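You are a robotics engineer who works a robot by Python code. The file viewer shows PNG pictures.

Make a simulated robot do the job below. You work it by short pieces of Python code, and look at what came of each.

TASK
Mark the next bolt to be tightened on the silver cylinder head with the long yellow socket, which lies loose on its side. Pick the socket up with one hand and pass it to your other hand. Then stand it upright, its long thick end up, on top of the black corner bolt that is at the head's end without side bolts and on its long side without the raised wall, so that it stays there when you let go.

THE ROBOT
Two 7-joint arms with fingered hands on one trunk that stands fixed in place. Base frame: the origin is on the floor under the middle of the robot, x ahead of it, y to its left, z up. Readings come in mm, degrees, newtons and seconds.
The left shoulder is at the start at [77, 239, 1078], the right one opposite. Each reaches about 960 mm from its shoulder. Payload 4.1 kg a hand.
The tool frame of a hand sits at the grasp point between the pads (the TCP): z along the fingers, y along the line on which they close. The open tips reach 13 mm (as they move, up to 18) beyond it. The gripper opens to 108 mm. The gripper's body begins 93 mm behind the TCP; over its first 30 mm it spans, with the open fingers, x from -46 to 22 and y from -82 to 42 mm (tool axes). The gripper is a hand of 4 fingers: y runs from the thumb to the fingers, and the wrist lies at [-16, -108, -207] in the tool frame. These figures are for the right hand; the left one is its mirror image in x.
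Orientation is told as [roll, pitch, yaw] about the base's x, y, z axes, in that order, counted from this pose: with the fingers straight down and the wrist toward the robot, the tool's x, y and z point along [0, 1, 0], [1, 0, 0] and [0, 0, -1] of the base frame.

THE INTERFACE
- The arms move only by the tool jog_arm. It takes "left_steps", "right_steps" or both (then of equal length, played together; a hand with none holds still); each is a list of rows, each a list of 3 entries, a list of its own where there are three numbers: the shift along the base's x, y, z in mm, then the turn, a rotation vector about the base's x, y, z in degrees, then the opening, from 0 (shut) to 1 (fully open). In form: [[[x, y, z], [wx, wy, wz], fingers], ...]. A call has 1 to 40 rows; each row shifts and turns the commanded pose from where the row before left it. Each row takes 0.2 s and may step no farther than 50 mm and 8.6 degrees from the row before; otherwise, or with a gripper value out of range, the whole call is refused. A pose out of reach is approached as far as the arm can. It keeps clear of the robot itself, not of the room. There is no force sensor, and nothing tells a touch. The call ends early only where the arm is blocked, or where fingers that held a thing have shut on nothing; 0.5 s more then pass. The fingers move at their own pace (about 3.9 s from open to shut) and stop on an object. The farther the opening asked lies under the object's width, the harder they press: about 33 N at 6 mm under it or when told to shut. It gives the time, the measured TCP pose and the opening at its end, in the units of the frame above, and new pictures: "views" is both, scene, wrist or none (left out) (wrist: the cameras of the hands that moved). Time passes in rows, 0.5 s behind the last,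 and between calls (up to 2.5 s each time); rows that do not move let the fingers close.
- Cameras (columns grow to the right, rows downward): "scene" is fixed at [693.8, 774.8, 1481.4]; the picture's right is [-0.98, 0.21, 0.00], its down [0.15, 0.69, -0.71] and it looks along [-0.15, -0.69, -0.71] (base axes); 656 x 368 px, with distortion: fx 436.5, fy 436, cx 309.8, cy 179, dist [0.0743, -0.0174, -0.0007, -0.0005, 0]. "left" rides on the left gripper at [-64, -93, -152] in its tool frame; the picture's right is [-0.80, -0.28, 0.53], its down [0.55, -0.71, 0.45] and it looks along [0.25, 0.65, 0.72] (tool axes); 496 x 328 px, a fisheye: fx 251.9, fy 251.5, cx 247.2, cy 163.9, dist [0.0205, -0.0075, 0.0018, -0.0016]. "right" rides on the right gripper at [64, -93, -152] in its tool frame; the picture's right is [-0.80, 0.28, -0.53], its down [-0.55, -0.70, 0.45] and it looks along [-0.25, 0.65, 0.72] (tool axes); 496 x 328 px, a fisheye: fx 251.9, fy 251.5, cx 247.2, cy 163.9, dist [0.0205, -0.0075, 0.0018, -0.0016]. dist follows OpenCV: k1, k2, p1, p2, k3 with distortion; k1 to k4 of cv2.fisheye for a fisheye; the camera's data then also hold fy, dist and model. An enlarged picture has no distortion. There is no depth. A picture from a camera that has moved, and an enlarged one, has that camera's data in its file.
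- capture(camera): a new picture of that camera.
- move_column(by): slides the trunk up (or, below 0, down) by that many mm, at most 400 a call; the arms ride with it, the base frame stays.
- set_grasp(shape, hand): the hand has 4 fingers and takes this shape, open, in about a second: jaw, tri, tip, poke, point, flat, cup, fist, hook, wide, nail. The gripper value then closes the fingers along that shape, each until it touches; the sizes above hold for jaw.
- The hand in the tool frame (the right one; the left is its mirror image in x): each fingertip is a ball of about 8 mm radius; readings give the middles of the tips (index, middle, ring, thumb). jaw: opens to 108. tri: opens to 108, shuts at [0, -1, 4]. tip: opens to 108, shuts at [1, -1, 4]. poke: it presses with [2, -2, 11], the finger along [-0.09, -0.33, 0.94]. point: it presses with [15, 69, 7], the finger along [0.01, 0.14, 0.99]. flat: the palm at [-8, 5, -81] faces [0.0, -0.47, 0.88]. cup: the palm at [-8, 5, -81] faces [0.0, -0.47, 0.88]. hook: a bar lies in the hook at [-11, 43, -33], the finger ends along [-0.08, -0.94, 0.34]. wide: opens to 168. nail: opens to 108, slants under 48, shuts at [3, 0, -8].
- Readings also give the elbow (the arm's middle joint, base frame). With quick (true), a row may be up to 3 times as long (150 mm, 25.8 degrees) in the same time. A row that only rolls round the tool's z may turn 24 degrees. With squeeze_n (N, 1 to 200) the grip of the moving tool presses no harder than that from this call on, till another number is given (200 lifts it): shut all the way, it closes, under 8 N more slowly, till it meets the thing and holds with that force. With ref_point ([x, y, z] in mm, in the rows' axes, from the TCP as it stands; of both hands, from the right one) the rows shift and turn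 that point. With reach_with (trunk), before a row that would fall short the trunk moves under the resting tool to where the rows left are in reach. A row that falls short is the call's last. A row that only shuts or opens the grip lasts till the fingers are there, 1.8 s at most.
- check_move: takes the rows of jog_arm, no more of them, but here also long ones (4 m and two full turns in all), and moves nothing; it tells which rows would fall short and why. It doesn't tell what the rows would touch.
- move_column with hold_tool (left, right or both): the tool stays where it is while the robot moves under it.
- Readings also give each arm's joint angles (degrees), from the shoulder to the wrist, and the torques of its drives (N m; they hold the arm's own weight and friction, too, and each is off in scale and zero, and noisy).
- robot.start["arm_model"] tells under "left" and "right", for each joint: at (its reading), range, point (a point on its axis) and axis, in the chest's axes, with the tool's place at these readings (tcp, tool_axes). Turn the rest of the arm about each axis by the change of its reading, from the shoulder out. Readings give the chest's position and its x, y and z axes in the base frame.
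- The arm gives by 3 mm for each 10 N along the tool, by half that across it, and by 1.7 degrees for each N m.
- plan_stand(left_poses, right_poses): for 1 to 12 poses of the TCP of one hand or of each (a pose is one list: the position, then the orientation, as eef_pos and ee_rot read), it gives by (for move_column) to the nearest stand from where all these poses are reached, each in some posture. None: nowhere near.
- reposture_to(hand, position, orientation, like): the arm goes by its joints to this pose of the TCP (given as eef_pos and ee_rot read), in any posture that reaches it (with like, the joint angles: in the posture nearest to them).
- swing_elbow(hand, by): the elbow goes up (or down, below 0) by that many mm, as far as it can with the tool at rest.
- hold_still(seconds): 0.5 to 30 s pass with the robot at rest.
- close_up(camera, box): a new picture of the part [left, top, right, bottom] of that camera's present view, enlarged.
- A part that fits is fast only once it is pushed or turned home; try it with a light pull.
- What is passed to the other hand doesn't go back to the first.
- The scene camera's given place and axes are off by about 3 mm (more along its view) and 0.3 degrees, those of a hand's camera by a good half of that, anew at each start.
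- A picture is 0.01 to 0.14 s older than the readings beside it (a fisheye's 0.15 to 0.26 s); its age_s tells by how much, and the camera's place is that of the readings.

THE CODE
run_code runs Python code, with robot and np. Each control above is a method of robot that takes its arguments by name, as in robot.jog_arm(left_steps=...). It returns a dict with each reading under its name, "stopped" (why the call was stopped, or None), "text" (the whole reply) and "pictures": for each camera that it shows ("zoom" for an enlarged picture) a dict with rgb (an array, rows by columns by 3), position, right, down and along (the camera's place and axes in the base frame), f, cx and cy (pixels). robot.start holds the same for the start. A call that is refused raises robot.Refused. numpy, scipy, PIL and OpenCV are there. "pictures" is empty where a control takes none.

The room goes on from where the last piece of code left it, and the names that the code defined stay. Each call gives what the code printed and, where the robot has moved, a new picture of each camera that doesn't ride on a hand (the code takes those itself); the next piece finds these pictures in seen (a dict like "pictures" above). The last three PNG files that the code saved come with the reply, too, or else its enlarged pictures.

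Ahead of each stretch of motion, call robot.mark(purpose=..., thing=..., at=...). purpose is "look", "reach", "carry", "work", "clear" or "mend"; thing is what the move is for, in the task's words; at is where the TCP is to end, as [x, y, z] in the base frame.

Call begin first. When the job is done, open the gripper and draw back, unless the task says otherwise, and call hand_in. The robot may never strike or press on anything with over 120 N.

Request:
begin()

```text
The code runs in /workdir/runs/start0.
clock: 0.0
left_eef_pos: [495.3, 464.6, 1059.8]
left_ee_rot: [0.1, 0.1, 0.1]
left_gripper_width: 107.8
left_shape: jaw
left_fingertips: [[-9.1, 60.9, 4.7], [9.8, 62.5, 3.7], [29.1, 62.0, 0.4], [6.4, -60.6, 2.4]]
left_joint angles: [17.5, 82.8, 21.2, 128.8, 82.9, -96.2, 40.2]
left_joint torques: [15.03, 12.99, 8.01, -2.72, -0.94, 0.62, 0.02]
left_elbow: [147.6, 613.6, 1054.3]
right_eef_pos: [592.8, -45.8, 1027.4]
right_ee_rot: [-0.1, 0.1, 0.0]
right_gripper_width: 108.3
right_shape: jaw
right_fingertips: [[8.4, 60.3, 3.3], [-9.9, 61.8, 3.5], [-28.4, 61.7, -0.1], [-6.5, -60.7, 2.0]]
right_joint angles: [103.0, 52.1, -73.0, 103.6, -104.0, 83.8, -104.9]
right_joint torques: [27.42, 4.56, 8.77, -2.82, -0.4, 0.08, 0.13]
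right_elbow: [413.2, -396.3, 1240.9]
trunk travel left (down, up): [-584.0, 356.0]
chest position: [7.0, 3.9, 1077.7]
chest axes: [[1.0, 0.0004, -0.0059], [-0.0004, 1.0, -0.0039], [0.0059, 0.0039, 1.0]]
at 0 s; pictures: scene
```

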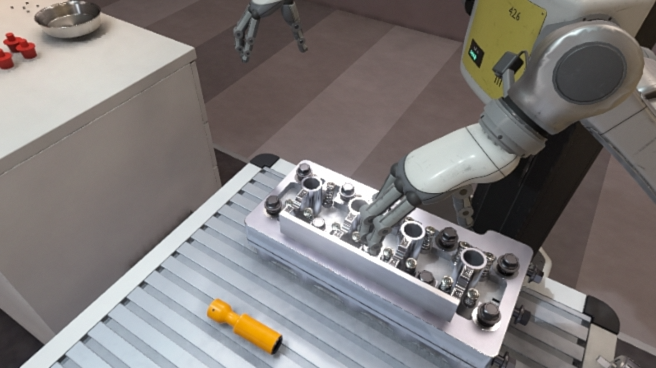

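```python
from PIL import Image
import json
print(robot.start.keys())
print(robot.start['arm_model'])
def save(p,name,scale=1):
    im=Image.fromarray(p['rgb'])
    if scale!=1: im=im.resize((int(im.width*scale),int(im.height*scale)),Image.LANCZOS)
    im.save(name)
P={}
for c in ['scene','left','right']:
    r=robot.capture(camera=c)
    P[c]=r['pictures'][c]
    print({k:v for k,v in P[c].items() if k!='rgb'})
    save(P[c],c+'0.png',2)
```

```text
dict_keys(['stopped', 'text', 'clock', 'left_eef_pos', 'left_ee_rot', 'left_gripper_width', 'left_shape', 'left_fingertips', 'left_joint angles', 'left_joint torques', 'left_elbow', 'right_eef_pos', 'right_ee_rot', 'right_gripper_width', 'right_shape', 'right_fingertips', 'right_joint angles', 'right_joint torques', 'right_elbow', 'trunk travel left (down, up)', 'chest position', 'chest axes', 'pictures', 'arm_model'])
{'left': {'at': [17.49, 82.75, 21.15, 128.8, 82.87, -96.23, 40.22], 'range': [[-66.0, 170.0], [-23.0, 147.0], [-147.0, 147.0], [2.0, 144.0], [-164.0, 164.0], [-115.0, 115.0], [-172.0, 172.0]], 'point': [[63.7, 161.5, 1.0], [70.2, 234.8, 2.2], [84.5, 348.1, -9.6], [142.8, 611.5, -17.9], [218.0, 566.8, 49.3], [371.5, 471.5, 197.6], [405.1, 471.8, 154.0]], 'axis': [[0.0018, -0.9542, -0.2992], [0.9521, -0.0899, 0.2923], [-0.1249, -0.9868, 0.1034], [0.6039, -0.1583, -0.7812], [-0.5353, 0.6457, -0.5446], [-0.5111, -0.7609, -0.3997], [-0.6105, -0.006, 0.792]], 'slides': [False, False, False, False, False, False, False], 'tcp': [482.0, 456.8, -8.3], 'tool_axes': [[-0.0005, 1.0, 0.0072], [0.9999, 0.0004, 0.0109], [0.0109, 0.0072, -0.9999]]}, 'right': {'at': [103.0, 52.13, -73.05, 103.58, -103.96, 83.85, -104.87], 'range': [[-66.0, 170.0], [-23.0, 147.0], [-147.0, 147.0], [2.0, 144.0], [-164.0, 164.0], [-115.0, 115.0],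 [-172.0, 172.0]], 'point': [[63.7, -169.8, -0.3], [84.7, -235.6, 25.0], [176.2, -292.4, 65.0], [404.5, -397.4, 163.5], [460.6, -304.6, 183.5], [470.6, -72.0, 162.4], [504.2, -71.7, 118.9]], 'axis': [[-0.0017, -0.9565, 0.2918], [0.2304, -0.2843, -0.9306], [0.7968, -0.4939, 0.3482], [-0.3832, 0.0324, 0.9231], [0.267, 0.9606, 0.0771], [-0.7657, 0.2601, -0.5883], [0.6104, 0.0054, -0.7921]], 'slides': [False, False, False, False, False, False, False], 'tcp': [581.1, -54.4, -43.2], 'tool_axes': [[-0.0004, 1.0, 0.0065], [0.9999, 0.0004, 0.0108], [0.0108, 0.0065, -0.9999]]}}
{'position': array([ 693.8,  774.8, 1481.4]), 'right': array([-0.9779,  0.2091,  0.    ]), 'down': array([ 0.1477,  0.6907, -0.7079]), 'along': array([-0.148 , -0.6922, -0.7064]), 'f': 436.5, 'cx': 309.8, 'cy': 179.0, 'fy': 436.0, 'dist': array([ 0.0743, -0.0174, -0.0007, -0.0005,  0.    ]), 'model': 'radial', 'age_s': 0.026}
{'position': array([ 401.4,  401.1, 1211.4]), 'right': array([-0.2829, -0.7983, -0.5317]), 'down': array([-0.7063,  0.5484, -0.4477]), 'along': array([ 0.649 ,  0.2488, -0.7189]), 'f': 251.9, 'cx': 247.2, 'cy': 163.9, 'fy': 251.5, 'dist': array([ 0.0205, -0.0075,  0.0018, -0.0016]), 'model': 'fisheye', 'age_s': 0.215}
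{'position': array([ 501.1,   17.8, 1178.4]), 'right': array([ 0.2843, -0.7967,  0.5333]), 'down': array([-0.7057, -0.5503, -0.4462]), 'along': array([ 0.6489, -0.2495, -0.7187]), 'f': 251.9, 'cx': 247.2, 'cy': 163.9, 'fy': 251.5, 'dist': array([ 0.0205, -0.0075,  0.0018, -0.0016]), 'model': 'fisheye', 'age_s': 0.229}
at 0 s; pictures: scene0.png, left0.png, right0.png
```

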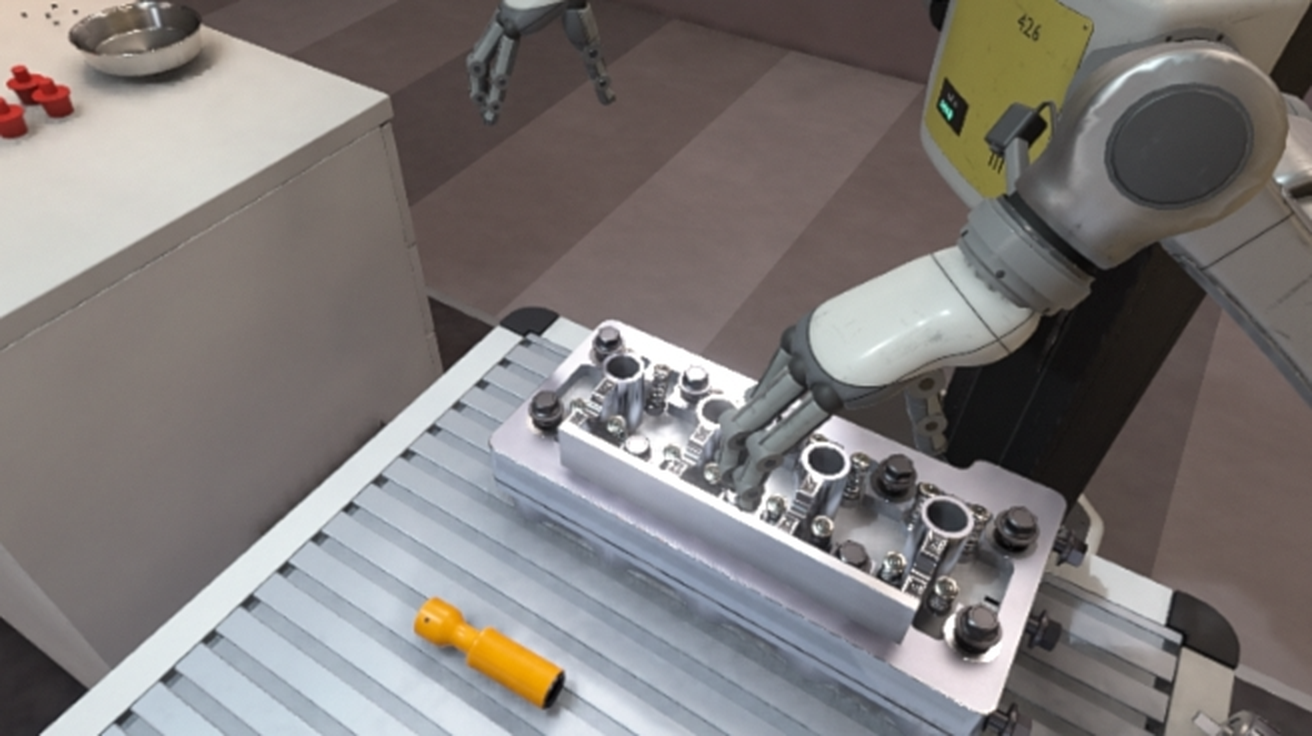

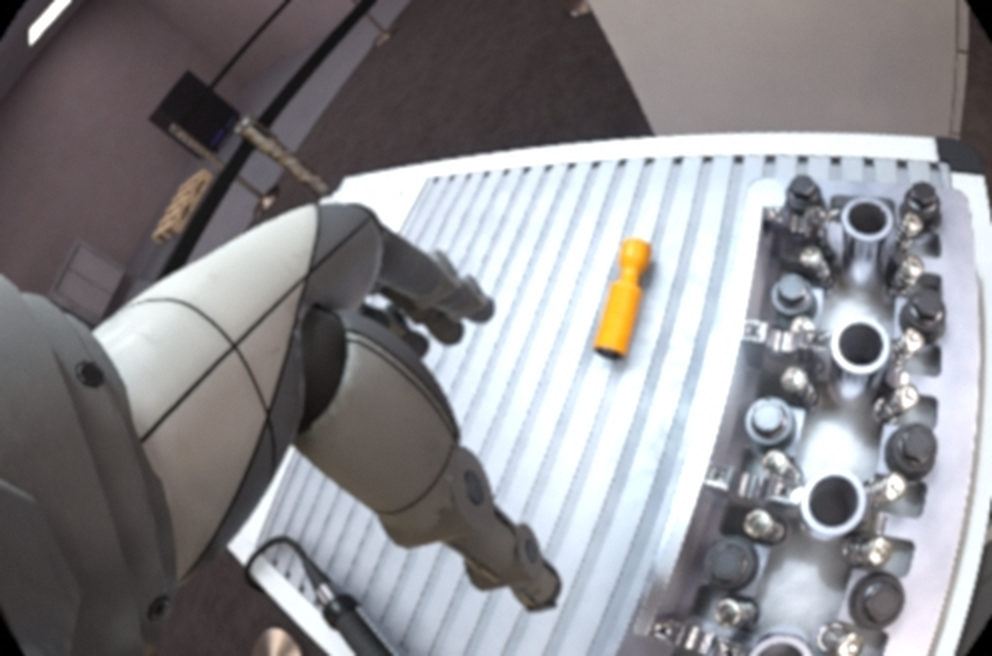

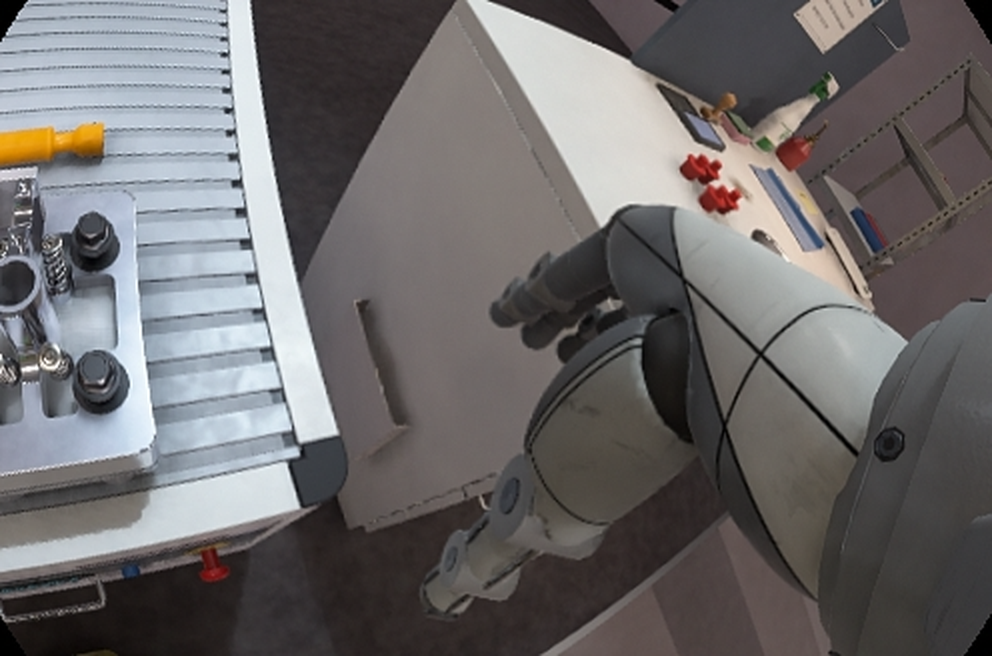

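```python
import cv2
def Rcam(p): return np.stack([p['right'],p['down'],p['along']],1).astype(float)
def ray(p,u,v):
    fx=p['f']; fy=p.get('fy',fx) or fx
    K=np.array([[fx,0,p['cx']],[0,fy,p['cy']],[0,0,1.]])
    m=p.get('model')
    pts=np.array([[[u,v]]],float)
    if m=='fisheye': x=cv2.fisheye.undistortPoints(pts,K,np.array(p['dist'],float))[0,0]
    elif m=='radial': x=cv2.undistortPoints(pts,K,np.array(p['dist'],float))[0,0]
    else: x=np.array([(u-p['cx'])/fx,(v-p['cy'])/fy])
    d=Rcam(p)@np.array([x[0],x[1],1.]); return np.array(p['position'],float), d/np.linalg.norm(d)
def proj(p,X):
    X=np.atleast_2d(np.array(X,float))
    fx=p['f']; fy=p.get('fy',fx) or fx
    K=np.array([[fx,0,p['cx']],[0,fy,p['cy']],[0,0,1.]])
    Xc=(X-p['position'])@Rcam(p)
    m=p.get('model')
    if m=='fisheye': o=cv2.fisheye.projectPoints(Xc[None],np.zeros(3),np.zeros(3),K,np.array(p['dist'],float))[0][0]
    elif m=='radial': o=cv2.projectPoints(Xc,np.zeros(3),np.zeros(3),K,np.array(p['dist'],float))[0][:,0]
    else: o=np.stack([Xc[:,0]/Xc[:,2]*fx+p['cx'],Xc[:,1]/Xc[:,2]*fy+p['cy']],1)
    return o
def tri(rays):
    A=np.zeros((3,3));b=np.zeros(3)
    for o,d in rays:
        M=np.eye(3)-np.outer(d,d);A+=M;b+=M@o
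    X=np.linalg.solve(A,b)
    return X,[float(np.linalg.norm(np.cross(X-o,d))) for o,d in rays]
def atz(r,z):
    o,d=r; return o+d*(z-o[2])/d[2]
def zoom(cam,box,name=None):
    r=robot.close_up(camera=cam,box=box); p=r['pictures']['zoom']
    if name: save(p,name)
    return p
Z={}
Z['s1']=zoom('scene',[195,285,305,365],'z1.png')
Z['s2']=zoom('scene',[240,145,370,235],'z2.png')
Z['s3']=zoom('scene',[420,220,620,368],'z3.png')
for k in Z: print({a:b for a,b in Z[k].items() if a!='rgb'},Z[k]['rgb'].shape)
```

```text
{'position': array([ 693.8,  774.8, 1481.4]), 'right': array([-0.9779,  0.2091,  0.    ]), 'down': array([ 0.1477,  0.6907, -0.7079]), 'along': array([-0.148 , -0.6922, -0.7064]), 'f': 2064.9, 'cx': 608.1, 'cy': -497.9, 'age_s': 0.026} (373, 656, 3)
{'position': array([ 693.8,  774.8, 1481.4]), 'right': array([-0.9779,  0.2091,  0.    ]), 'down': array([ 0.1477,  0.6907, -0.7079]), 'along': array([-0.148 , -0.6922, -0.7064]), 'f': 1808.7, 'cx': 347.7, 'cy': 140.8, 'age_s': 0.026} (373, 656, 3)
{'position': array([ 693.8,  774.8, 1481.4]), 'right': array([-0.9779,  0.2091,  0.    ]), 'down': array([ 0.1477,  0.6907, -0.7079]), 'along': array([-0.148 , -0.6922, -0.7064]), 'f': 1112.4, 'cx': -193.8, 'cy': -101.8, 'age_s': 0.026} (373, 656, 3)
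at 0 s; pictures: z1.png, z2.png, z3.png
```

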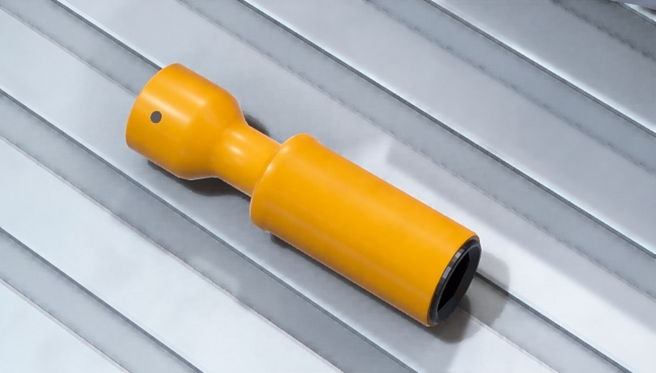

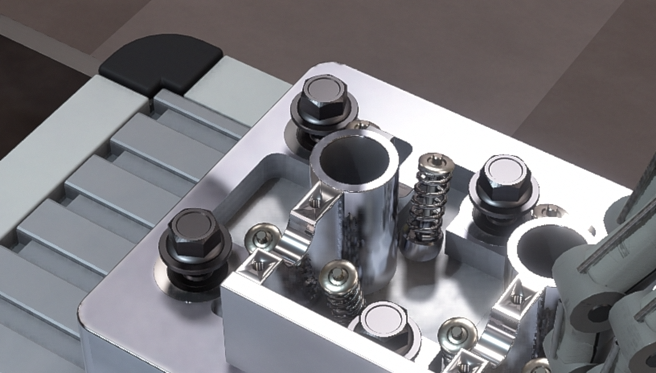

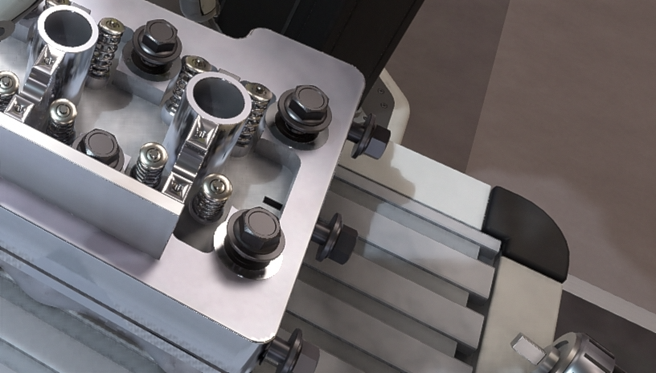

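```python
Z['l1']=zoom('left',[270,105,360,195],'z1.png')
Z['l2']=zoom('left',[380,70,496,150],'z2.png')
Z['r1']=zoom('right',[0,90,110,230],'z3.png')
for k in ['l1','l2','r1']: print({a:b for a,b in Z[k].items() if a!='rgb'},Z[k]['rgb'].shape)
```

```text
{'position': array([ 401.4,  401.1, 1211.4]), 'right': array([-0.2829, -0.7983, -0.5317]), 'down': array([-0.7063,  0.5484, -0.4477]), 'along': array([ 0.649 ,  0.2488, -0.7189]), 'f': 1250.2, 'cx': -113.8, 'cy': 324.1, 'age_s': 0.215} (496, 496, 3)
{'position': array([ 401.4,  401.1, 1211.4]), 'right': array([-0.2829, -0.7983, -0.5317]), 'down': array([-0.7063,  0.5484, -0.4477]), 'along': array([ 0.649 ,  0.2488, -0.7189]), 'f': 486.0, 'cx': -281.6, 'cy': 409.5, 'age_s': 0.215} (496, 496, 3)
{'position': array([ 501.1,   17.8, 1178.4]), 'right': array([ 0.2843, -0.7967,  0.5333]), 'down': array([-0.7057, -0.5503, -0.4462]), 'along': array([ 0.6489, -0.2495, -0.7187]), 'f': 535.2, 'cx': 817.7, 'cy': 261.7, 'age_s': 0.229} (496, 496, 3)
at 0 s; pictures: z1.png, z2.png, z3.png
```

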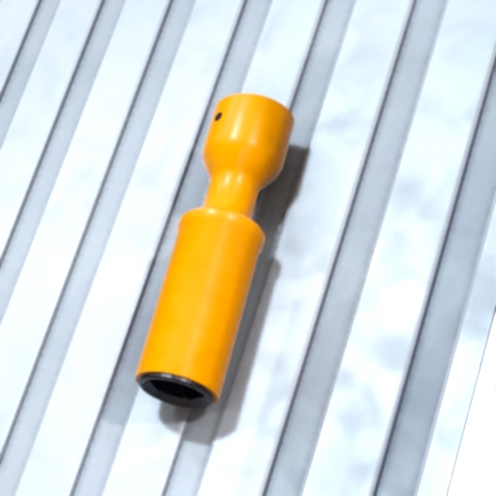

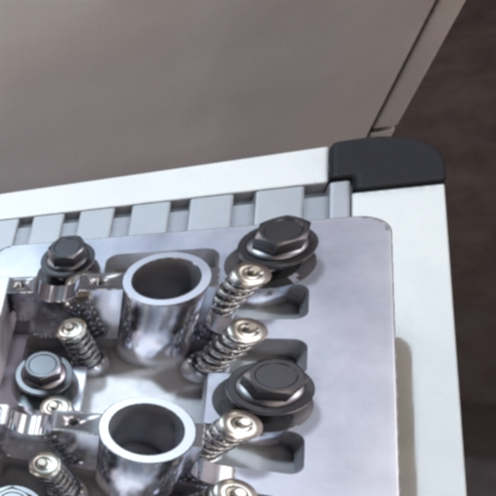

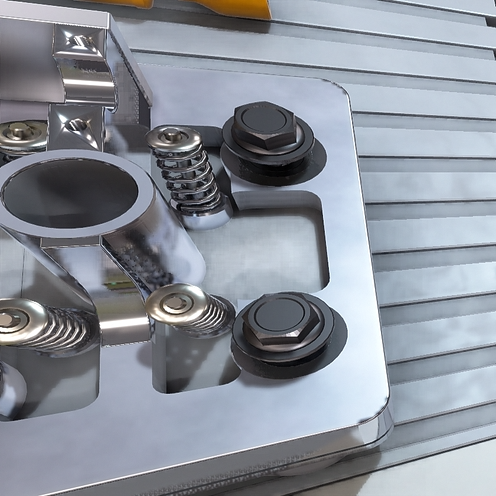

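```python
Z['r2']=zoom('right',[0,45,80,100],'z1.png')
Z['r3']=zoom('right',[20,165,85,215],'z2.png')
Z['s4']=zoom('scene',[275,150,335,195],'z3.png')
for k in ['r2','r3','s4']: print({a:b for a,b in Z[k].items() if a!='rgb'},Z[k]['rgb'].shape)
```

```text
{'position': array([ 501.1,   17.8, 1178.4]), 'right': array([ 0.2843, -0.7967,  0.5333]), 'down': array([-0.7057, -0.5503, -0.4462]), 'along': array([ 0.6489, -0.2495, -0.7187]), 'f': 570.1, 'cx': 948.4, 'cy': 562.9, 'age_s': 0.229} (496, 496, 3)
{'position': array([ 501.1,   17.8, 1178.4]), 'right': array([ 0.2843, -0.7967,  0.5333]), 'down': array([-0.7057, -0.5503, -0.4462]), 'along': array([ 0.6489, -0.2495, -0.7187]), 'f': 953.3, 'cx': 1204.5, 'cy': 109.8, 'age_s': 0.229} (496, 496, 3)
{'position': array([ 693.8,  774.8, 1481.4]), 'right': array([-0.9779,  0.2091,  0.    ]), 'down': array([ 0.1477,  0.6907, -0.7079]), 'along': array([-0.148 , -0.6922, -0.7064]), 'f': 3617.3, 'cx': 367.4, 'cy': 240.2, 'age_s': 0.026} (373, 656, 3)
at 0 s; pictures: z1.png, z2.png, z3.png
```

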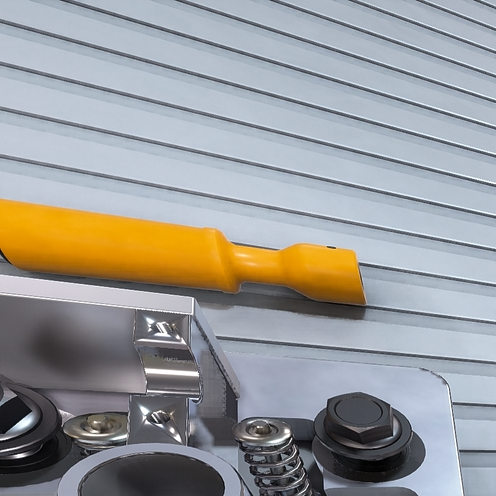

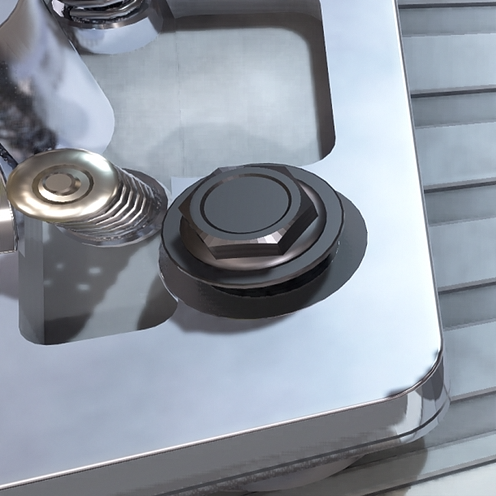

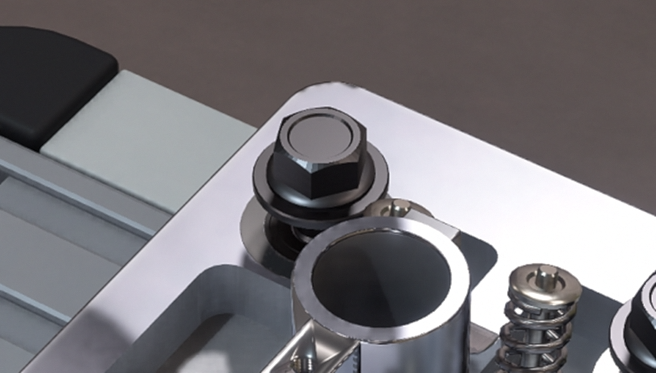

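```python
np.set_printoptions(precision=2,suppress=True)
rs=[ray(Z['s4'],320,135),ray(Z['r3'],246.5,204),ray(Z['l2'],282,230)]
print('bolt',tri(rs), tri(rs[:2]), tri(rs[1:]),tri([rs[0],rs[2]]))
rs2=[ray(Z['s2'],192.5,225),ray(Z['r1'],264,118),ray(Z['l2'],68,246.5)]
print('bolt2',tri(rs2))
print('pin',tri([ray(Z['s1'],156,117),ray(Z['l1'],218,117),ray(Z['r2'],331,247)]))
print('big end',tri([ray(Z['s1'],456,282),ray(Z['l1'],176,391)]))
print('tube',tri([ray(Z['s4'],381,279),ray(Z['r1'],70,195),ray(Z['l2'],167,278)]))
print('spring',tri([ray(Z['s4'],396,207),ray(Z['r3'],62,184),ray(Z['l2'],252,274)]))
```

```text
bolt (array([571.3 , 138.46, 867.56]), [3.1945746258367285, 1.6610599005599131, 3.862576110635656]) (array([570.11, 136.25, 869.27]), [0.8641590407782249, 0.8641590407783101]) (array([573.58, 138.96, 862.64]), [1.1362268800055948, 1.1362268800056585]) (array([570.1 , 145.5 , 874.86]), [2.225857004151991, 2.2258570041520347])
bolt2 (array([647.71, 214.33, 867.73]), [2.12439214241991, 1.3722400423345704, 2.565528810464233])
pin (array([779.32, 368.98, 779.99]), [1.7587211530207147, 2.7674631929889104, 1.9224874405522479])
big end (array([679.12, 448.56, 770.44]), [0.09059578528355759, 0.09059578528365493])
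tube (array([571.1 , 210.53, 889.89]), [2.2124651991795816, 1.4720912612658839, 2.8290177862663266])
spring (array([557.74, 167.74, 866.82]), [3.6939639922304224, 1.5573868727081417, 4.343132264195912])
at 0 s; pictures: none, as the robot has not moved
```

```python
from scipy.optimize import least_squares, minimize
from scipy.spatial.transform import Rotation as Rot
from scipy import ndimage as ndi
def ymask(p):
    hsv=cv2.cvtColor(p['rgb'],cv2.COLOR_RGB2HSV)
    m=(hsv[...,0]>10)&(hsv[...,0]<32)&(hsv[...,1]>120)&(hsv[...,2]>60)
    l,n=ndi.label(m); s=ndi.sum(m,l,range(1,n+1)); m=l==(1+np.argmax(s))
    return ndi.binary_fill_holes(m)
def contour(m):
    c,_=cv2.findContours(m.astype(np.uint8),cv2.RETR_EXTERNAL,cv2.CHAIN_APPROX_NONE)
    return max(c,key=len)[:,0].astype(float)
def rays_of(p,uv):
    return np.array([ray(p,u,v)[1] for u,v in uv])
def sr(o,D,A,a):
    n=np.cross(D,a); nn=np.linalg.norm(n,axis=1); n=n/nn[:,None]
    r=n@(o-A)
    # closest pt on axis
    w=o-A; b=D@a; s=(w@a - b*(D@w))/(1-b*b)
    return s,r
C={k:rays_of(Z[k],contour(ymask(Z[k]))) for k in ['s1','l1','r2']}
A0=np.array([679.1,448.6,770.4]); a0=np.array([100,-90,0.]);a0/=np.linalg.norm(a0)
def unpack(x):
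    a=np.array([np.cos(x[2])*np.cos(x[3]),np.sin(x[2])*np.cos(x[3]),np.sin(x[3])])
    n=np.array([-a0[1],a0[0],0])
    return A0+x[0]*n+np.array([0,0,x[1]]),a
def res(x,keys):
    A,a=unpack(x); out=[]
    for k in keys:
        s,r=sr(Z[k]['position'],C[k][sel[k]],A,a); out.append(np.abs(r)-x[4])
    return np.concatenate(out)
sel={}
for k in C:
    s,r=sr(Z[k]['position'],C[k],A0,a0); sel[k]=(s>20)&(s<70)
for keys in (['s1','l1'],['s1','r2'],['l1','r2'],['s1','l1','r2']):
    f=least_squares(res,[0,0,np.arctan2(a0[1],a0[0]),0,18],args=(keys,)); print(keys,unpack(f.x),np.degrees(f.x[2:4]),f.x[4],np.std(f.fun))
f=least_squares(res,[0,0,np.arctan2(a0[1],a0[0]),0,18],args=(['s1','l1'],)); A,a=unpack(f.x)
im=np.full((500,1400,3),255,np.uint8)
for g in range(-10,170,10): cv2.line(im,(int((g+15)*7.5),0),(int((g+15)*7.5),500),(220,220,220)); cv2.putText(im,str(g),(int((g+15)*7.5),15),0,0.4,(0,0,0))
for g in range(-30,31,5): cv2.line(im,(0,int(250+g*7.5)),(1400,int(250+g*7.5)),(220,220,220)); cv2.putText(im,str(g),(0,int(250+g*7.5)),0,0.4,(0,0,0))
for k,col in zip(C,[(255,0,0),(0,150,0),(0,0,255)]):
    s,r=sr(Z[k]['position'],C[k],A,a)
    for ss,rr in zip(s,r): cv2.circle(im,(int((ss+15)*7.5),int(250+rr*7.5)),1,col,-1)
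Image.fromarray(im).save('prof.png')
```

```text
['s1', 'l1'] (array([679.12, 448.62, 771.28]), array([ 0.74, -0.67, -0.01])) [-42.44  -0.33] 16.85265353860254 0.1856416692825655
['s1', 'r2'] (array([677.75, 447.1 , 765.49]), array([ 0.74, -0.67, -0.  ])) [-42.34  -0.06] 16.89470517624362 0.2518691672373314
['l1', 'r2'] (array([684.2 , 454.26, 756.36]), array([ 0.73, -0.68,  0.01])) [-42.88   0.46] 17.13234310077191 0.17055767735805422
['s1', 'l1', 'r2'] (array([678.63, 448.08, 765.73]), array([ 0.74, -0.67,  0.01])) [-42.33   0.77] 16.84542464037458 1.838106300847992
at 0 s; pictures: prof.png
```

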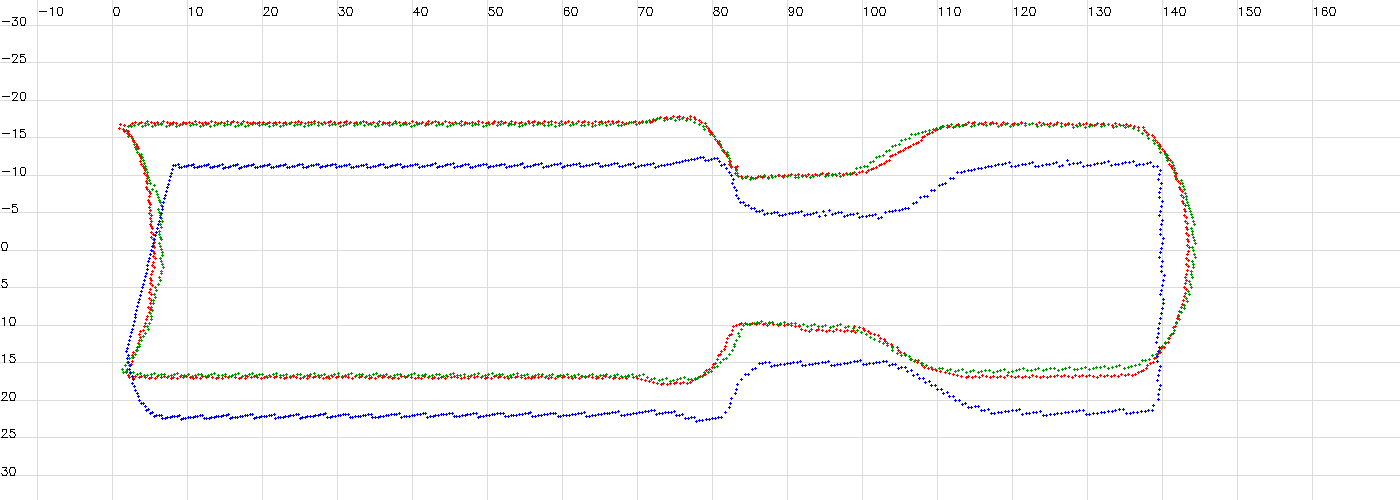

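```python
R0=np.array([[0,1,0],[1,0,0],[0,0,-1.]]).T
def Rof(rpy): return Rot.from_euler('xyz',rpy,degrees=True).as_matrix()@R0
def rpyof(R): return Rot.from_matrix(R@R0.T).as_euler('xyz',degrees=True)
AM=robot.start['arm_model']
S=dict(robot.start)
def fk(h,q,st=None):
    st=st or S
    m=AM[h]; Rm=np.eye(3); t=np.zeros(3); pts=[];axs=[]
    for i in range(7):
        p=np.array(m['point'][i]); ax=np.array(m['axis'][i]); ax=ax/np.linalg.norm(ax)
        pts.append(Rm@p+t); axs.append(Rm@ax)
        Ri=Rot.from_rotvec(ax*np.radians(q[i]-m['at'][i])).as_matrix()
        t=t+Rm@(p-Ri@p); Rm=Rm@Ri
    Cx=np.array(st['chest axes']).T; c=np.array(st['chest position'])
    tcp=Cx@(Rm@np.array(m['tcp'])+t)+c; Rt=Cx@Rm@np.array(m['tool_axes']).T
    return tcp,Rt,np.array(pts)@Cx.T+c,np.array(axs)@Cx.T
for h in ['left','right']:
    o=fk(h,S[h+'_joint angles']); print(o[0],rpyof(o[1]),o[2][3],S[h+'_eef_pos'],S[h+'_elbow'])
pL=np.array(S['left_eef_pos'])
r=robot.check_move(left_steps=[[list(np.array([725,406,860])-pL),[0,0,47.6],0.6],[[0,0,-92],[0,0,0],0.6]])
print(r)
```

```text
[ 488.75  460.83 1065.38] [ 0.21 -0.35  0.02] [ 149.37  615.42 1056.93] [495.3, 464.6, 1059.8] [147.6, 613.6, 1054.3]
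[ 587.83  -49.85 1031.54] [ 0.18 -0.35  0.16] [ 412.71 -392.53 1240.36] [592.8, -45.8, 1027.4] [413.2, -396.3, 1240.9]
{'stopped': None, 'text': 'every row is in reach\nleft fingertips at the last pose, as now bent (base frame): [[770.0, 444.0, 765.0], [757.0, 458.0, 765.0], [744.0, 470.0, 769.0], [676.0, 365.0, 767.0]]', 'every row is in reach': '', 'left fingertips at the last pose, as now bent (base frame)': [[770.0, 444.0, 765.0], [757.0, 458.0, 765.0], [744.0, 470.0, 769.0], [676.0, 365.0, 767.0]], 'pictures': {}}
at 0 s; pictures: scene
```

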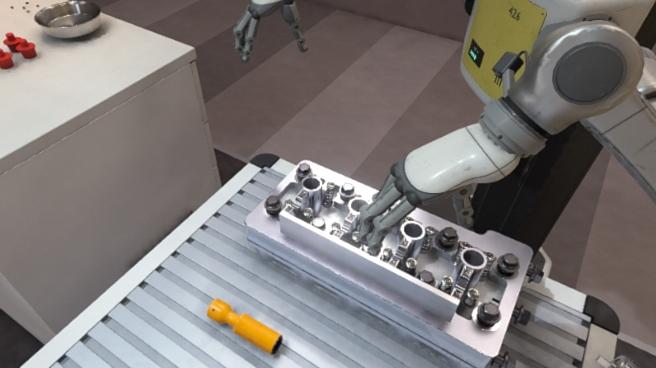

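```python
def jac(h,q):
    tcp,Rt,pts,axs=fk(h,q)
    return tcp,Rt,pts,np.vstack([np.cross(axs,tcp-pts).T/1000,axs.T*0.3])
def ik(h,q,p,R,it=30):
    q=np.array(q,float); rg=np.array(AM[h]['range'])
    for _ in range(it):
        tcp,Rt,pts,J=jac(h,q)
        e=np.r_[(p-tcp)/1000,Rot.from_matrix(R@Rt.T).as_rotvec()*0.3]
        if np.linalg.norm(e)<1e-5: break
        dq=J.T@np.linalg.solve(J@J.T+1e-5*np.eye(6),e)
        q=np.clip(q+np.degrees(dq),rg[:,0],rg[:,1])
    return q,np.linalg.norm(e)*1000,pts
def sim(h,q,p0,Ra,p1,Rb,n=10,show=True):
    w=Rot.from_matrix(Rb@Ra.T).as_rotvec(); out=[]
    for i in range(1,n+1):
        t=i/n; q,e,pts=ik(h,q,p0+(p1-p0)*t,Rot.from_rotvec(w*t).as_matrix()@Ra); out.append((q,e,pts))
        if show: print(np.round(q),round(e,1),'elb',np.round(pts[3]),'wr',np.round(pts[5]))
    return q,out
qL=S['left_joint angles']; qR=S['right_joint angles']; pR=np.array(S['right_eef_pos'])
pg=np.array([725,406,768.]); Rg=Rof([0,0,47.6])
qg,_=sim('left',qL,pL,Rof([0,0,0]),pg,Rg,6)
for yaw in [-120,-100,-80,-60,-30,0,30]:
    Rh=Rof([90,0,yaw]); print('yaw',yaw,'turn',np.degrees(Rot.from_matrix(Rh@Rg.T).magnitude()),'z',Rh[:,2])
    q1,_=sim('left',qg,pg,Rg,pg+[0,0,150],Rg,4,False)
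    q2,o=sim('left',q1,pg+[0,0,150],Rg,np.array([640,220,1050.]),Rh,16,False)
    for k in (3,7,11,15): print('   ',np.round(o[k][0]),round(o[k][1],1),np.round(o[k][2][3]),np.round(o[k][2][5]))
for yaw in [0,30,60,90,110]:
    print('R yaw',yaw)
    q2,o=sim('right',qR,pR,Rof([0,0,0]),np.array([640,220,1100.]),Rof([0,0,yaw]),10,False)
    print('   ',np.round(o[-1][0]),round(o[-1][1],1),np.round(o[-1][2][3]),np.round(o[-1][2][5]))
    q2,o=sim('right',q2,np.array([640,220,1100.]),Rof([0,0,yaw]),np.array([571,138,995.]),Rof([0,0,yaw]),10,False)
    print('   ',np.round(o[-1][0]),round(o[-1][1],1),np.round(o[-1][2][3]),np.round(o[-1][2][5]))
```

```text
[ 22.  82.   4. 128.  71. -90.  50.] 0.0 elb [ 166.  612. 1053.] wr [ 424.  456. 1218.]
[ 28.  79. -11. 126.  60. -90.  59.] 0.0 elb [ 198.  601. 1035.] wr [ 463.  431. 1170.]
[ 34.  72. -23. 121.  49. -92.  67.] 0.0 elb [ 235.  581. 1002.] wr [ 505.  406. 1121.]
[ 37.  64. -31. 113.  40. -93.  73.] 0.0 elb [271. 554. 968.] wr [ 548.  382. 1072.]
[ 40.  56. -37. 103.  32. -94.  78.] 0.0 elb [303. 519. 940.] wr [ 593.  359. 1024.]
[ 44.  49. -41.  91.  27. -92.  84.] 0.0 elb [335. 478. 918.] wr [640. 337. 975.]
yaw -120 turn 171.24044932043833 z [ 0.87 -0.5  -0.  ]
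    [ 47.  62. -45. 118.  12. -87.  69.] 0.0 [311. 534. 988.] [ 524.  288. 1083.]
    [ 38.  72. -50. 124. -17. -55.  62.] 0.0 [ 246.  577. 1002.] [ 454.  313. 1033.]
    [ 22.  67. -24. 112. -60.  -3.  70.] 0.0 [200. 578. 947.] [ 454.  376. 1019.]
    [ 27.  50.  -6.  99. -57.  52.  35.] 0.0 [257. 514. 879.] [ 515.  417. 1066.]
yaw -100 turn 157.24451731864568 z [ 0.98 -0.17 -0.  ]
    [ 51.  60. -47. 116.  16. -94.  68.] 0.0 [331. 520. 996.] [ 540.  271. 1093.]
    [ 48.  69. -57. 126.  -8. -73.  55.] 0.0 [ 288.  557. 1015.] [ 463.  271. 1053.]
    [ 44.  79. -58. 125. -32. -40.  50.] 0.0 [ 239.  588. 1048.] [ 433.  315. 1036.]
    [ 28.  69. -23. 114. -66.  13.  54.] 0.0 [221. 580. 974.] [ 455.  363. 1066.]
yaw -80 turn 143.61726553865893 z [ 0.98  0.17 -0.  ]
    [  55.   58.  -49.  113.   19. -100.   67.] 0.0 [ 349.  506. 1002.] [ 558.  257. 1103.]
    [ 56.  64. -62. 125.  -0. -89.  53.] 0.0 [ 329.  530. 1024.] [ 481.  231. 1070.]
    [ 56.  73. -70. 131. -18. -68.  38.] 0.0 [ 295.  559. 1056.] [ 430.  251. 1051.]
    [ 59.  82. -73. 130. -30. -38.  26.] 0.0 [ 256.  582. 1102.] [ 417.  291. 1066.]
yaw -60 turn 130.63100136431888 z [ 0.87  0.5  -0.  ]
    [  58.   56.  -50.  110.   22. -106.   67.] 0.0 [ 365.  492. 1008.] [ 576.  246. 1111.]
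    [  62.   59.  -64.  121.    7. -102.   52.] 0.0 [ 364.  499. 1033.] [ 506.  196. 1085.]
    [ 66.  64. -76. 130.  -8. -93.  35.] 0.0 [ 354.  513. 1063.] [ 446.  189. 1064.]
    [ 71.  71. -85. 136. -17. -75.  17.] 0.0 [ 330.  536. 1102.] [ 407.  210. 1066.]
yaw -30 turn 113.11839053295972 z [ 0.5   0.87 -0.  ]
    [  61.   53.  -50.  104.   26. -113.   68.] 0.0 [ 384.  471. 1015.] [ 605.  235. 1123.]
    [  72.   54.  -71.  113.   21. -115.   58.] 5.4 [ 403.  458. 1067.] [ 556.  157. 1104.]
    [  88.   54.  -95.  122.   18. -115.   51.] 3.4 [ 416.  434. 1145.] [ 499.  110. 1081.]
    [  97.   52. -108.  130.    9. -114.   35.] 0.0 [ 421.  410. 1188.] [ 443.   95. 1066.]
yaw 0 turn 99.37228998078697 z [ 0.  1. -0.]
    [  67.   53.  -56.   99.   36. -115.   73.] 4.5 [ 398.  460. 1044.] [ 635.  230. 1134.]
    [  93.   52.  -93.  105.   51. -115.   77.] 0.7 [ 423.  415. 1171.] [ 614.  136. 1121.]
    [ 109.   43. -115.  109.   58. -115.   72.] 0.0 [ 433.  331. 1248.] [ 579.   61. 1095.]
    [ 120.   32. -127.  114.   60. -115.   62.] 0.0 [ 427.  249. 1292.] [ 532.   13. 1066.]
yaw 30 turn 91.34111104626277 z [-0.5   0.87 -0.  ]
    [  75.   54.  -64.   94.   48. -115.   81.] 2.6 [ 407.  453. 1085.] [ 663.  232. 1143.]
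    [ 100.   47. -100.   92.   69. -115.   81.] 0.1 [ 436.  371. 1202.] [ 675.  134. 1135.]
    [ 113.   32. -122.   88.   83. -115.   72.] 0.0 [ 443.  259. 1256.] [ 672.   50. 1106.]
    [ 121.   17. -137.   87.   92. -115.   58.] 0.0 [ 430.  155. 1271.] [ 650.  -13. 1066.]
R yaw 0
    [ 117.   11.  -72.   49. -103.   86. -117.] 0.0 [ 420. -105. 1260.] [ 532.  204. 1307.]
    [ 109.   24.  -76.   86. -107.   86.  -94.] 0.0 [ 453. -209. 1234.] [ 463.  122. 1202.]
R yaw 30
    [ 111.   16.  -67.   55.  -97.   74. -145.] 0.0 [ 443. -153. 1238.] [ 554.  152. 1307.]
    [ 102.   30.  -72.   90. -105.   71. -125.] 0.0 [ 461. -261. 1205.] [ 485.   70. 1202.]
R yaw 60
    [ 104.   15.  -57.   49.  -88.   72. -172.] 59.8 [ 458. -160. 1196.] [ 600.  118. 1307.]
    [  91.   30.  -61.   85.  -95.   67. -165.] 0.0 [ 471. -284. 1137.] [ 531.   36. 1202.]
R yaw 90
    [ 113.   -3.  -46.    2.  -77.   87. -172.] 351.8 [ 405.  -36. 1212.] [ 666.  138. 1321.]
    [  81.   20.  -44.   71.  -90.   81. -172.] 184.7 [ 475. -241. 1062.] [ 593.   34. 1205.]
R yaw 110
    [ 89.  17. -47.  48. -69.  92. 130.] 381.1 [ 324.   68. 1171.] [ 513.  331. 1247.]
    [ 85.  19. -50.  63. -76.  85. 130.] 0.0 [ 476. -229. 1078.] [ 623.   42. 1202.]
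at 0 s; pictures: none, as the robot has not moved
```

```python
S0=dict(robot.start)
for dz in [120,180]:
    print('==== dz',dz)
    ql=np.array(qL);qr=np.array(qR)
    for t in np.linspace(0,1,7):
        S=dict(S0); S['chest position']=list(np.array(S0['chest position'])+[0,0,dz*t])
        ql,_,pl=ik('left',ql,pL,Rof([0,0,0])); qr,_,pr=ik('right',qr,pR,Rof([0,0,0]))
    print(np.round(ql),pl[3],np.round(qr),pr[3])
    qg,_=sim('left',ql,pL,Rof([0,0,0]),pg,Rg,3)
    Rh=Rof([90,0,-70]); ph=np.array([660,240,1030.])
    q1,_=sim('left',qg,pg,Rg,pg+[0,0,120],Rg,1)
    q2,o=sim('left',q1,pg+[0,0,120],Rg,ph,Rh,8)
    print('retreat')
    q3,o=sim('left',q2,ph,Rh,np.array([530,340,1040.]),Rof([90,0,-85]),2)
    print('right')
    q2,o=sim('right',qr,pR,Rof([0,0,0]),ph+[0,0,100],Rof([0,0,15]),4)
    q2,o=sim('right',q2,ph+[0,0,100],Rof([0,0,15]),np.array([571,138,995.]),Rof([0,0,15]),3)
S=dict(S0)
for uv in [(489,313),(508,262),(449,236),(473,258),(412,230)]: print(atz(ray(P['scene'],*uv),868),atz(ray(P['scene'],*uv),890))
Z['s5']=zoom('scene',[380,200,540,340],'z1.png')
Z['l3']=zoom('left',[330,140,490,328],'z2.png')
Z['l4']=zoom('left',[360,80,480,200],'z3.png')
```

```text
==== dz 120
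[  5.  72.  17. 133.  66. -89.  37.] [ 120.42  604.24 1088.71] [  94.   48.  -79.  107. -116.   78.  -97.] [ 436.4  -384.67 1298.63]
[ 16.  67. -13. 125.  43. -85.  56.] 0.0 elb [ 177.  583. 1060.] wr [ 463.  431. 1170.]
[ 26.  53. -29. 107.  25. -86.  69.] 0.0 elb [ 246.  522. 1001.] wr [ 548.  382. 1072.]
[ 35.  38. -37.  78.  14. -81.  81.] 0.0 elb [315. 433. 965.] wr [640. 337. 975.]
[ 40.  43. -32.  89.  20. -95.  77.] 0.0 elb [ 333.  454. 1006.] wr [ 640.  337. 1095.]
[ 40.  45. -40.  97.  12. -94.  72.] 0.0 elb [ 327.  465. 1010.] wr [ 607.  291. 1090.]
[ 40.  47. -47. 103.   3. -93.  67.] 0.0 elb [ 322.  476. 1017.] wr [ 572.  257. 1080.]
[ 41.  50. -55. 108.  -6. -90.  61.] 0.0 elb [ 318.  488. 1028.] wr [ 536.  234. 1066.]
[ 42.  54. -62. 112. -15. -86.  55.] 0.0 elb [ 314.  501. 1042.] wr [ 503.  223. 1053.]
[ 43.  57. -68. 115. -23. -80.  49.] 0.0 elb [ 308.  515. 1060.] wr [ 473.  224. 1041.]
[ 45.  61. -74. 117. -31. -73.  42.] 0.0 elb [ 302.  530. 1082.] wr [ 451.  234. 1035.]
[ 48.  66. -78. 119. -39. -63.  37.] 0.0 elb [ 295.  545. 1109.] wr [ 435.  251. 1036.]
[ 51.  70. -82. 119. -45. -52.  32.] 0.0 elb [ 287.  558. 1140.] wr [ 428.  271. 1046.]
retreat
[ 42.  86. -78. 124. -65. -42.  51.] 0.0 elb [ 203.  603. 1191.] wr [ 369.  351. 1051.]
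[ 35. 101. -74. 124. -94. -40.  83.] 0.0 elb [ 131.  614. 1262.] wr [ 314.  430. 1056.]
right
[  98.   39.  -77.   97. -113.   78. -101.] 0.0 elb [ 456. -323. 1307.] wr [ 503.    2. 1260.]
[ 101.   30.  -76.   85. -111.   78. -108.] 0.0 elb [ 464. -259. 1314.] wr [ 521.   67. 1286.]
[ 104.   20.  -74.   71. -109.   76. -116.] 0.0 elb [ 462. -191. 1318.] wr [ 540.  132. 1311.]
[ 108.    9.  -72.   51. -107.   74. -127.] 0.0 elb [ 446. -115. 1318.] wr [ 560.  196. 1337.]
[ 104.   16.  -75.   68. -110.   74. -117.] 0.0 elb [ 461. -162. 1307.] wr [ 530.  162. 1292.]
[ 101.   20.  -78.   81. -113.   73. -108.] 0.0 elb [ 468. -199. 1293.] wr [ 500.  128. 1247.]
[  97.   24.  -81.   92. -118.   73. -101.] 0.0 elb [ 472. -230. 1277.] wr [ 471.   94. 1202.]
==== dz 180
[  0.  67.  12. 133.  58. -85.  35.] [ 102.26  592.96 1111.62] [  89.   45.  -82.  107. -122.   76.  -93.] [ 444.54 -379.81 1324.85]
[ 12.  59. -14. 122.  34. -82.  53.] 0.0 elb [ 164.  561. 1069.] wr [ 463.  431. 1170.]
[ 22.  46. -27. 101.  17. -81.  65.] 0.0 elb [ 231.  492. 1014.] wr [ 548.  382. 1072.]
[ 33.  31. -33.  68.   7. -74.  78.] 0.0 elb [307. 398. 993.] wr [640. 337. 975.]
[ 36.  36. -28.  83.  12. -90.  73.] 0.0 elb [ 320.  424. 1023.] wr [ 640.  337. 1095.]
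[ 34.  38. -35.  91.   3. -89.  69.] 0.0 elb [ 309.  436. 1022.] wr [ 607.  291. 1090.]
[ 34.  41. -43.  97.  -6. -87.  64.] 0.0 elb [ 300.  450. 1026.] wr [ 572.  257. 1080.]
[ 33.  44. -51. 101. -15. -84.  59.] 0.0 elb [ 294.  465. 1034.] wr [ 536.  234. 1066.]
[ 34.  47. -58. 105. -23. -80.  54.] 0.0 elb [ 289.  482. 1047.] wr [ 503.  223. 1053.]
[ 35.  51. -64. 108. -32. -75.  49.] 0.0 elb [ 285.  499. 1065.] wr [ 473.  224. 1041.]
[ 37.  56. -69. 110. -39. -68.  43.] 0.0 elb [ 282.  517. 1088.] wr [ 451.  234. 1035.]
[ 39.  60. -74. 111. -47. -60.  38.] 0.0 elb [ 279.  535. 1116.] wr [ 435.  251. 1036.]
[ 42.  65. -78. 112. -53. -50.  34.] 0.0 elb [ 277.  550. 1148.] wr [ 428.  271. 1046.]
retreat
[ 35.  80. -75. 117. -72. -42.  53.] 0.0 elb [ 206.  597. 1203.] wr [ 369.  351. 1051.]
[ 29.  94. -73. 118. -98. -42.  81.] 0.0 elb [ 147.  617. 1273.] wr [ 314.  430. 1056.]
right
[  93.   37.  -80.   98. -119.   76.  -98.] 0.0 elb [ 463. -320. 1333.] wr [ 503.    2. 1260.]
[  96.   28.  -78.   87. -116.   75. -104.] 0.0 elb [ 471. -257. 1340.] wr [ 521.   67. 1286.]
[ 100.   19.  -76.   73. -114.   73. -113.] 0.0 elb [ 469. -192. 1344.] wr [ 540.  132. 1311.]
[ 103.    8.  -73.   54. -111.   71. -124.] 0.0 elb [ 454. -119. 1345.] wr [ 560.  196. 1337.]
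[  99.   14.  -77.   69. -114.   71. -114.] 0.0 elb [ 467. -161. 1332.] wr [ 530.  162. 1292.]
[  96.   18.  -80.   81. -119.   71. -105.] 0.0 elb [ 473. -196. 1317.] wr [ 500.  128. 1247.]
[  93.   22.  -84.   91. -124.   71.  -98.] 0.0 elb [ 476. -224. 1300.] wr [ 471.   94. 1202.]
[361.78 508.97 868.  ] [373.68 518.51 890.  ]
[286.27 431.87 868.  ] [300.88 444.17 890.  ]
[357.02 362.63 868.  ] [369.1  377.42 890.  ]
[338.19 413.32 868.  ] [350.94 426.28 890.  ]
[414.85 337.02 868.  ] [424.85 352.73 890.  ]
at 0 s; pictures: z1.png, z2.png, z3.png
```

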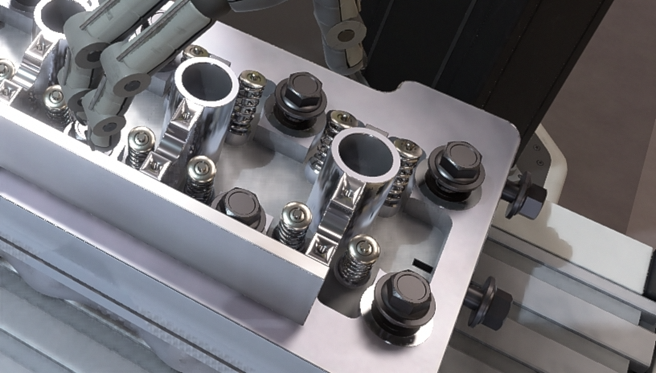

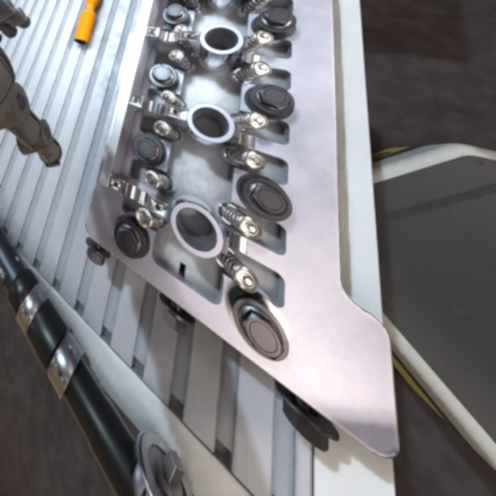

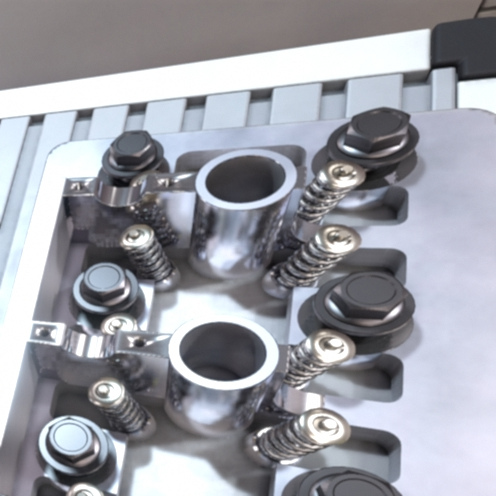

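```python
OBS={'b1':[('s4',320,135),('r3',246.5,204),('l4',378.5,124)],
'b2':[('s2',192.5,225),('r1',264,118),('r2',358.5,412),('l4',133.5,143)],
'b3':[('s2',505.5,170),('l4',372,289)],'b4':[('s2',383.5,319),('l4',104,279)],
't1':[('s4',381,279),('r1',70,195),('l4',246,178)],'t3':[('s5',205.5,81),('l3',211,124)],'t4':[('s5',365.5,154),('l3',196,227)],
'b9':[('s5',461,156),('l3',262,331)],'b10':[('s5',411,288),('l3',128,237.5)],'b7':[('s5',305,84),('l3',265,199)],'b8':[('s5',240,201),('l3',146,148)],
'pin':[('s1',156,117),('l1',218,117),('r2',331,247)],'sp':[('s4',396,207),('r3',62,184),('l4',343,175)]}
RC={'l':np.array([[-0.80,-0.28,0.53],[0.55,-0.71,0.45],[0.25,0.65,0.72]]).T}
def corr(p,d):
    # d: 6 offsets in the camera's own axes (mm, deg)
    q=dict(p); R=Rcam(p); q['position']=np.array(p['position'])+R@d[:3]
    R2=R@Rot.from_rotvec(np.radians(d[3:])).as_matrix(); q['right'],q['down'],q['along']=R2.T
    return q
IDX={'s':0,'l':1,'r':2}
SIG=np.array([[3,3,5,.3,.3,.3],[1.8,1.8,2.8,.18,.18,.18],[1.8,1.8,2.8,.18,.18,.18]])
CUV={k:contour(ymask(Z[k]))[sel[k]][::12] for k in ['s1','l1','r2']}
def ba(verbose=True):
    names=list(OBS); X0=np.array([tri([ray(Z[k],u,v) for k,u,v in OBS[n]])[0] for n in names])
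    loc={n:[(k,Rcam(Z[k]).T@ray(Z[k],u,v)[1]) for k,u,v in OBS[n]] for n in names}
    cl={k:rays_of(Z[k],CUV[k])@Rcam(Z[k]) for k in CUV}
    def f(x):
        d=x[:18].reshape(3,6); X=x[23:].reshape(-1,3); out=[(d/SIG).ravel()]
        cz={k:corr(Z[k],d[IDX[k[0]]]) for k in Z}
        for n,Xi in zip(names,X):
            for k,dl in loc[n]:
                out.append(np.cross(Xi-cz[k]['position'],Rcam(cz[k])@dl)/0.6)
        zb=np.array([Xi[2] for n,Xi in zip(names,X) if n[0]=='b']); out.append((zb-zb.mean())/1.0)
        A,a=unpack(x[18:23]); out.append([np.degrees(x[21])/0.5])
        for k in cl:
            s,r=sr(cz[k]['position'],cl[k]@Rcam(cz[k]).T,A,a); out.append((np.abs(r)-x[22])/0.3/np.sqrt(len(r)/4))
        return np.concatenate(out)
    r=least_squares(f,np.r_[np.zeros(18),0,0,-0.74,0,17,X0.ravel()])
    cov=np.sqrt(np.diag(np.linalg.inv(r.jac.T@r.jac)))
    d=r.x[:18].reshape(3,6); X=dict(zip(names,r.x[23:].reshape(-1,3)))
    if verbose:
        print(d,'cost',r.cost); print('socket',unpack(r.x[18:23]),np.degrees(r.x[20]),r.x[22],cov[18:23])
        for i,n in enumerate(names): print(n,X[n],cov[23+3*i:26+3*i])
    return d,X,r.x[18:23]
D,XB,xs=ba()
```

```text
[[ 0.43  2.91  3.67 -0.13 -0.13  0.32]
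 [-0.08 -0.77 -1.92 -0.15  0.11  0.05]
 [-0.03 -0.14 -0.27  0.06 -0.13  0.1 ]] cost 33.02242626104513
socket (array([680.23, 449.86, 764.39]), array([ 0.74, -0.68, -0.  ])) -42.51042785626428 16.93767915576898 [2.37 3.25 0.01 0.01 0.13]
b1 [571.68 139.09 865.25] [1.86 1.71 2.79]
b2 [648.38 215.13 865.66] [2.03 1.64 2.7 ]
b3 [499.53 211.3  865.09] [1.75 1.79 2.85]
b4 [575.64 288.16 865.39] [1.84 1.64 2.79]
t1 [571.76 211.45 888.11] [1.81 1.65 2.61]
t3 [426.39 356.23 885.57] [1.72 1.69 2.9 ]
t4 [355.07 429.39 887.17] [1.89 1.8  2.9 ]
b9 [283.87 429.41 864.16] [2.15 1.85 2.86]
b10 [360.02 505.07 864.43] [1.91 2.04 2.77]
b7 [356.05 359.59 866.56] [1.87 1.7  2.86]
b8 [431.78 433.03 866.01] [1.74 1.8  2.77]
pin [780.3  370.16 778.9 ] [2.62 1.84 3.25]
sp [558.17 168.63 864.38] [1.82 1.68 2.79]
at 0 s; pictures: none, as the robot has not moved
```

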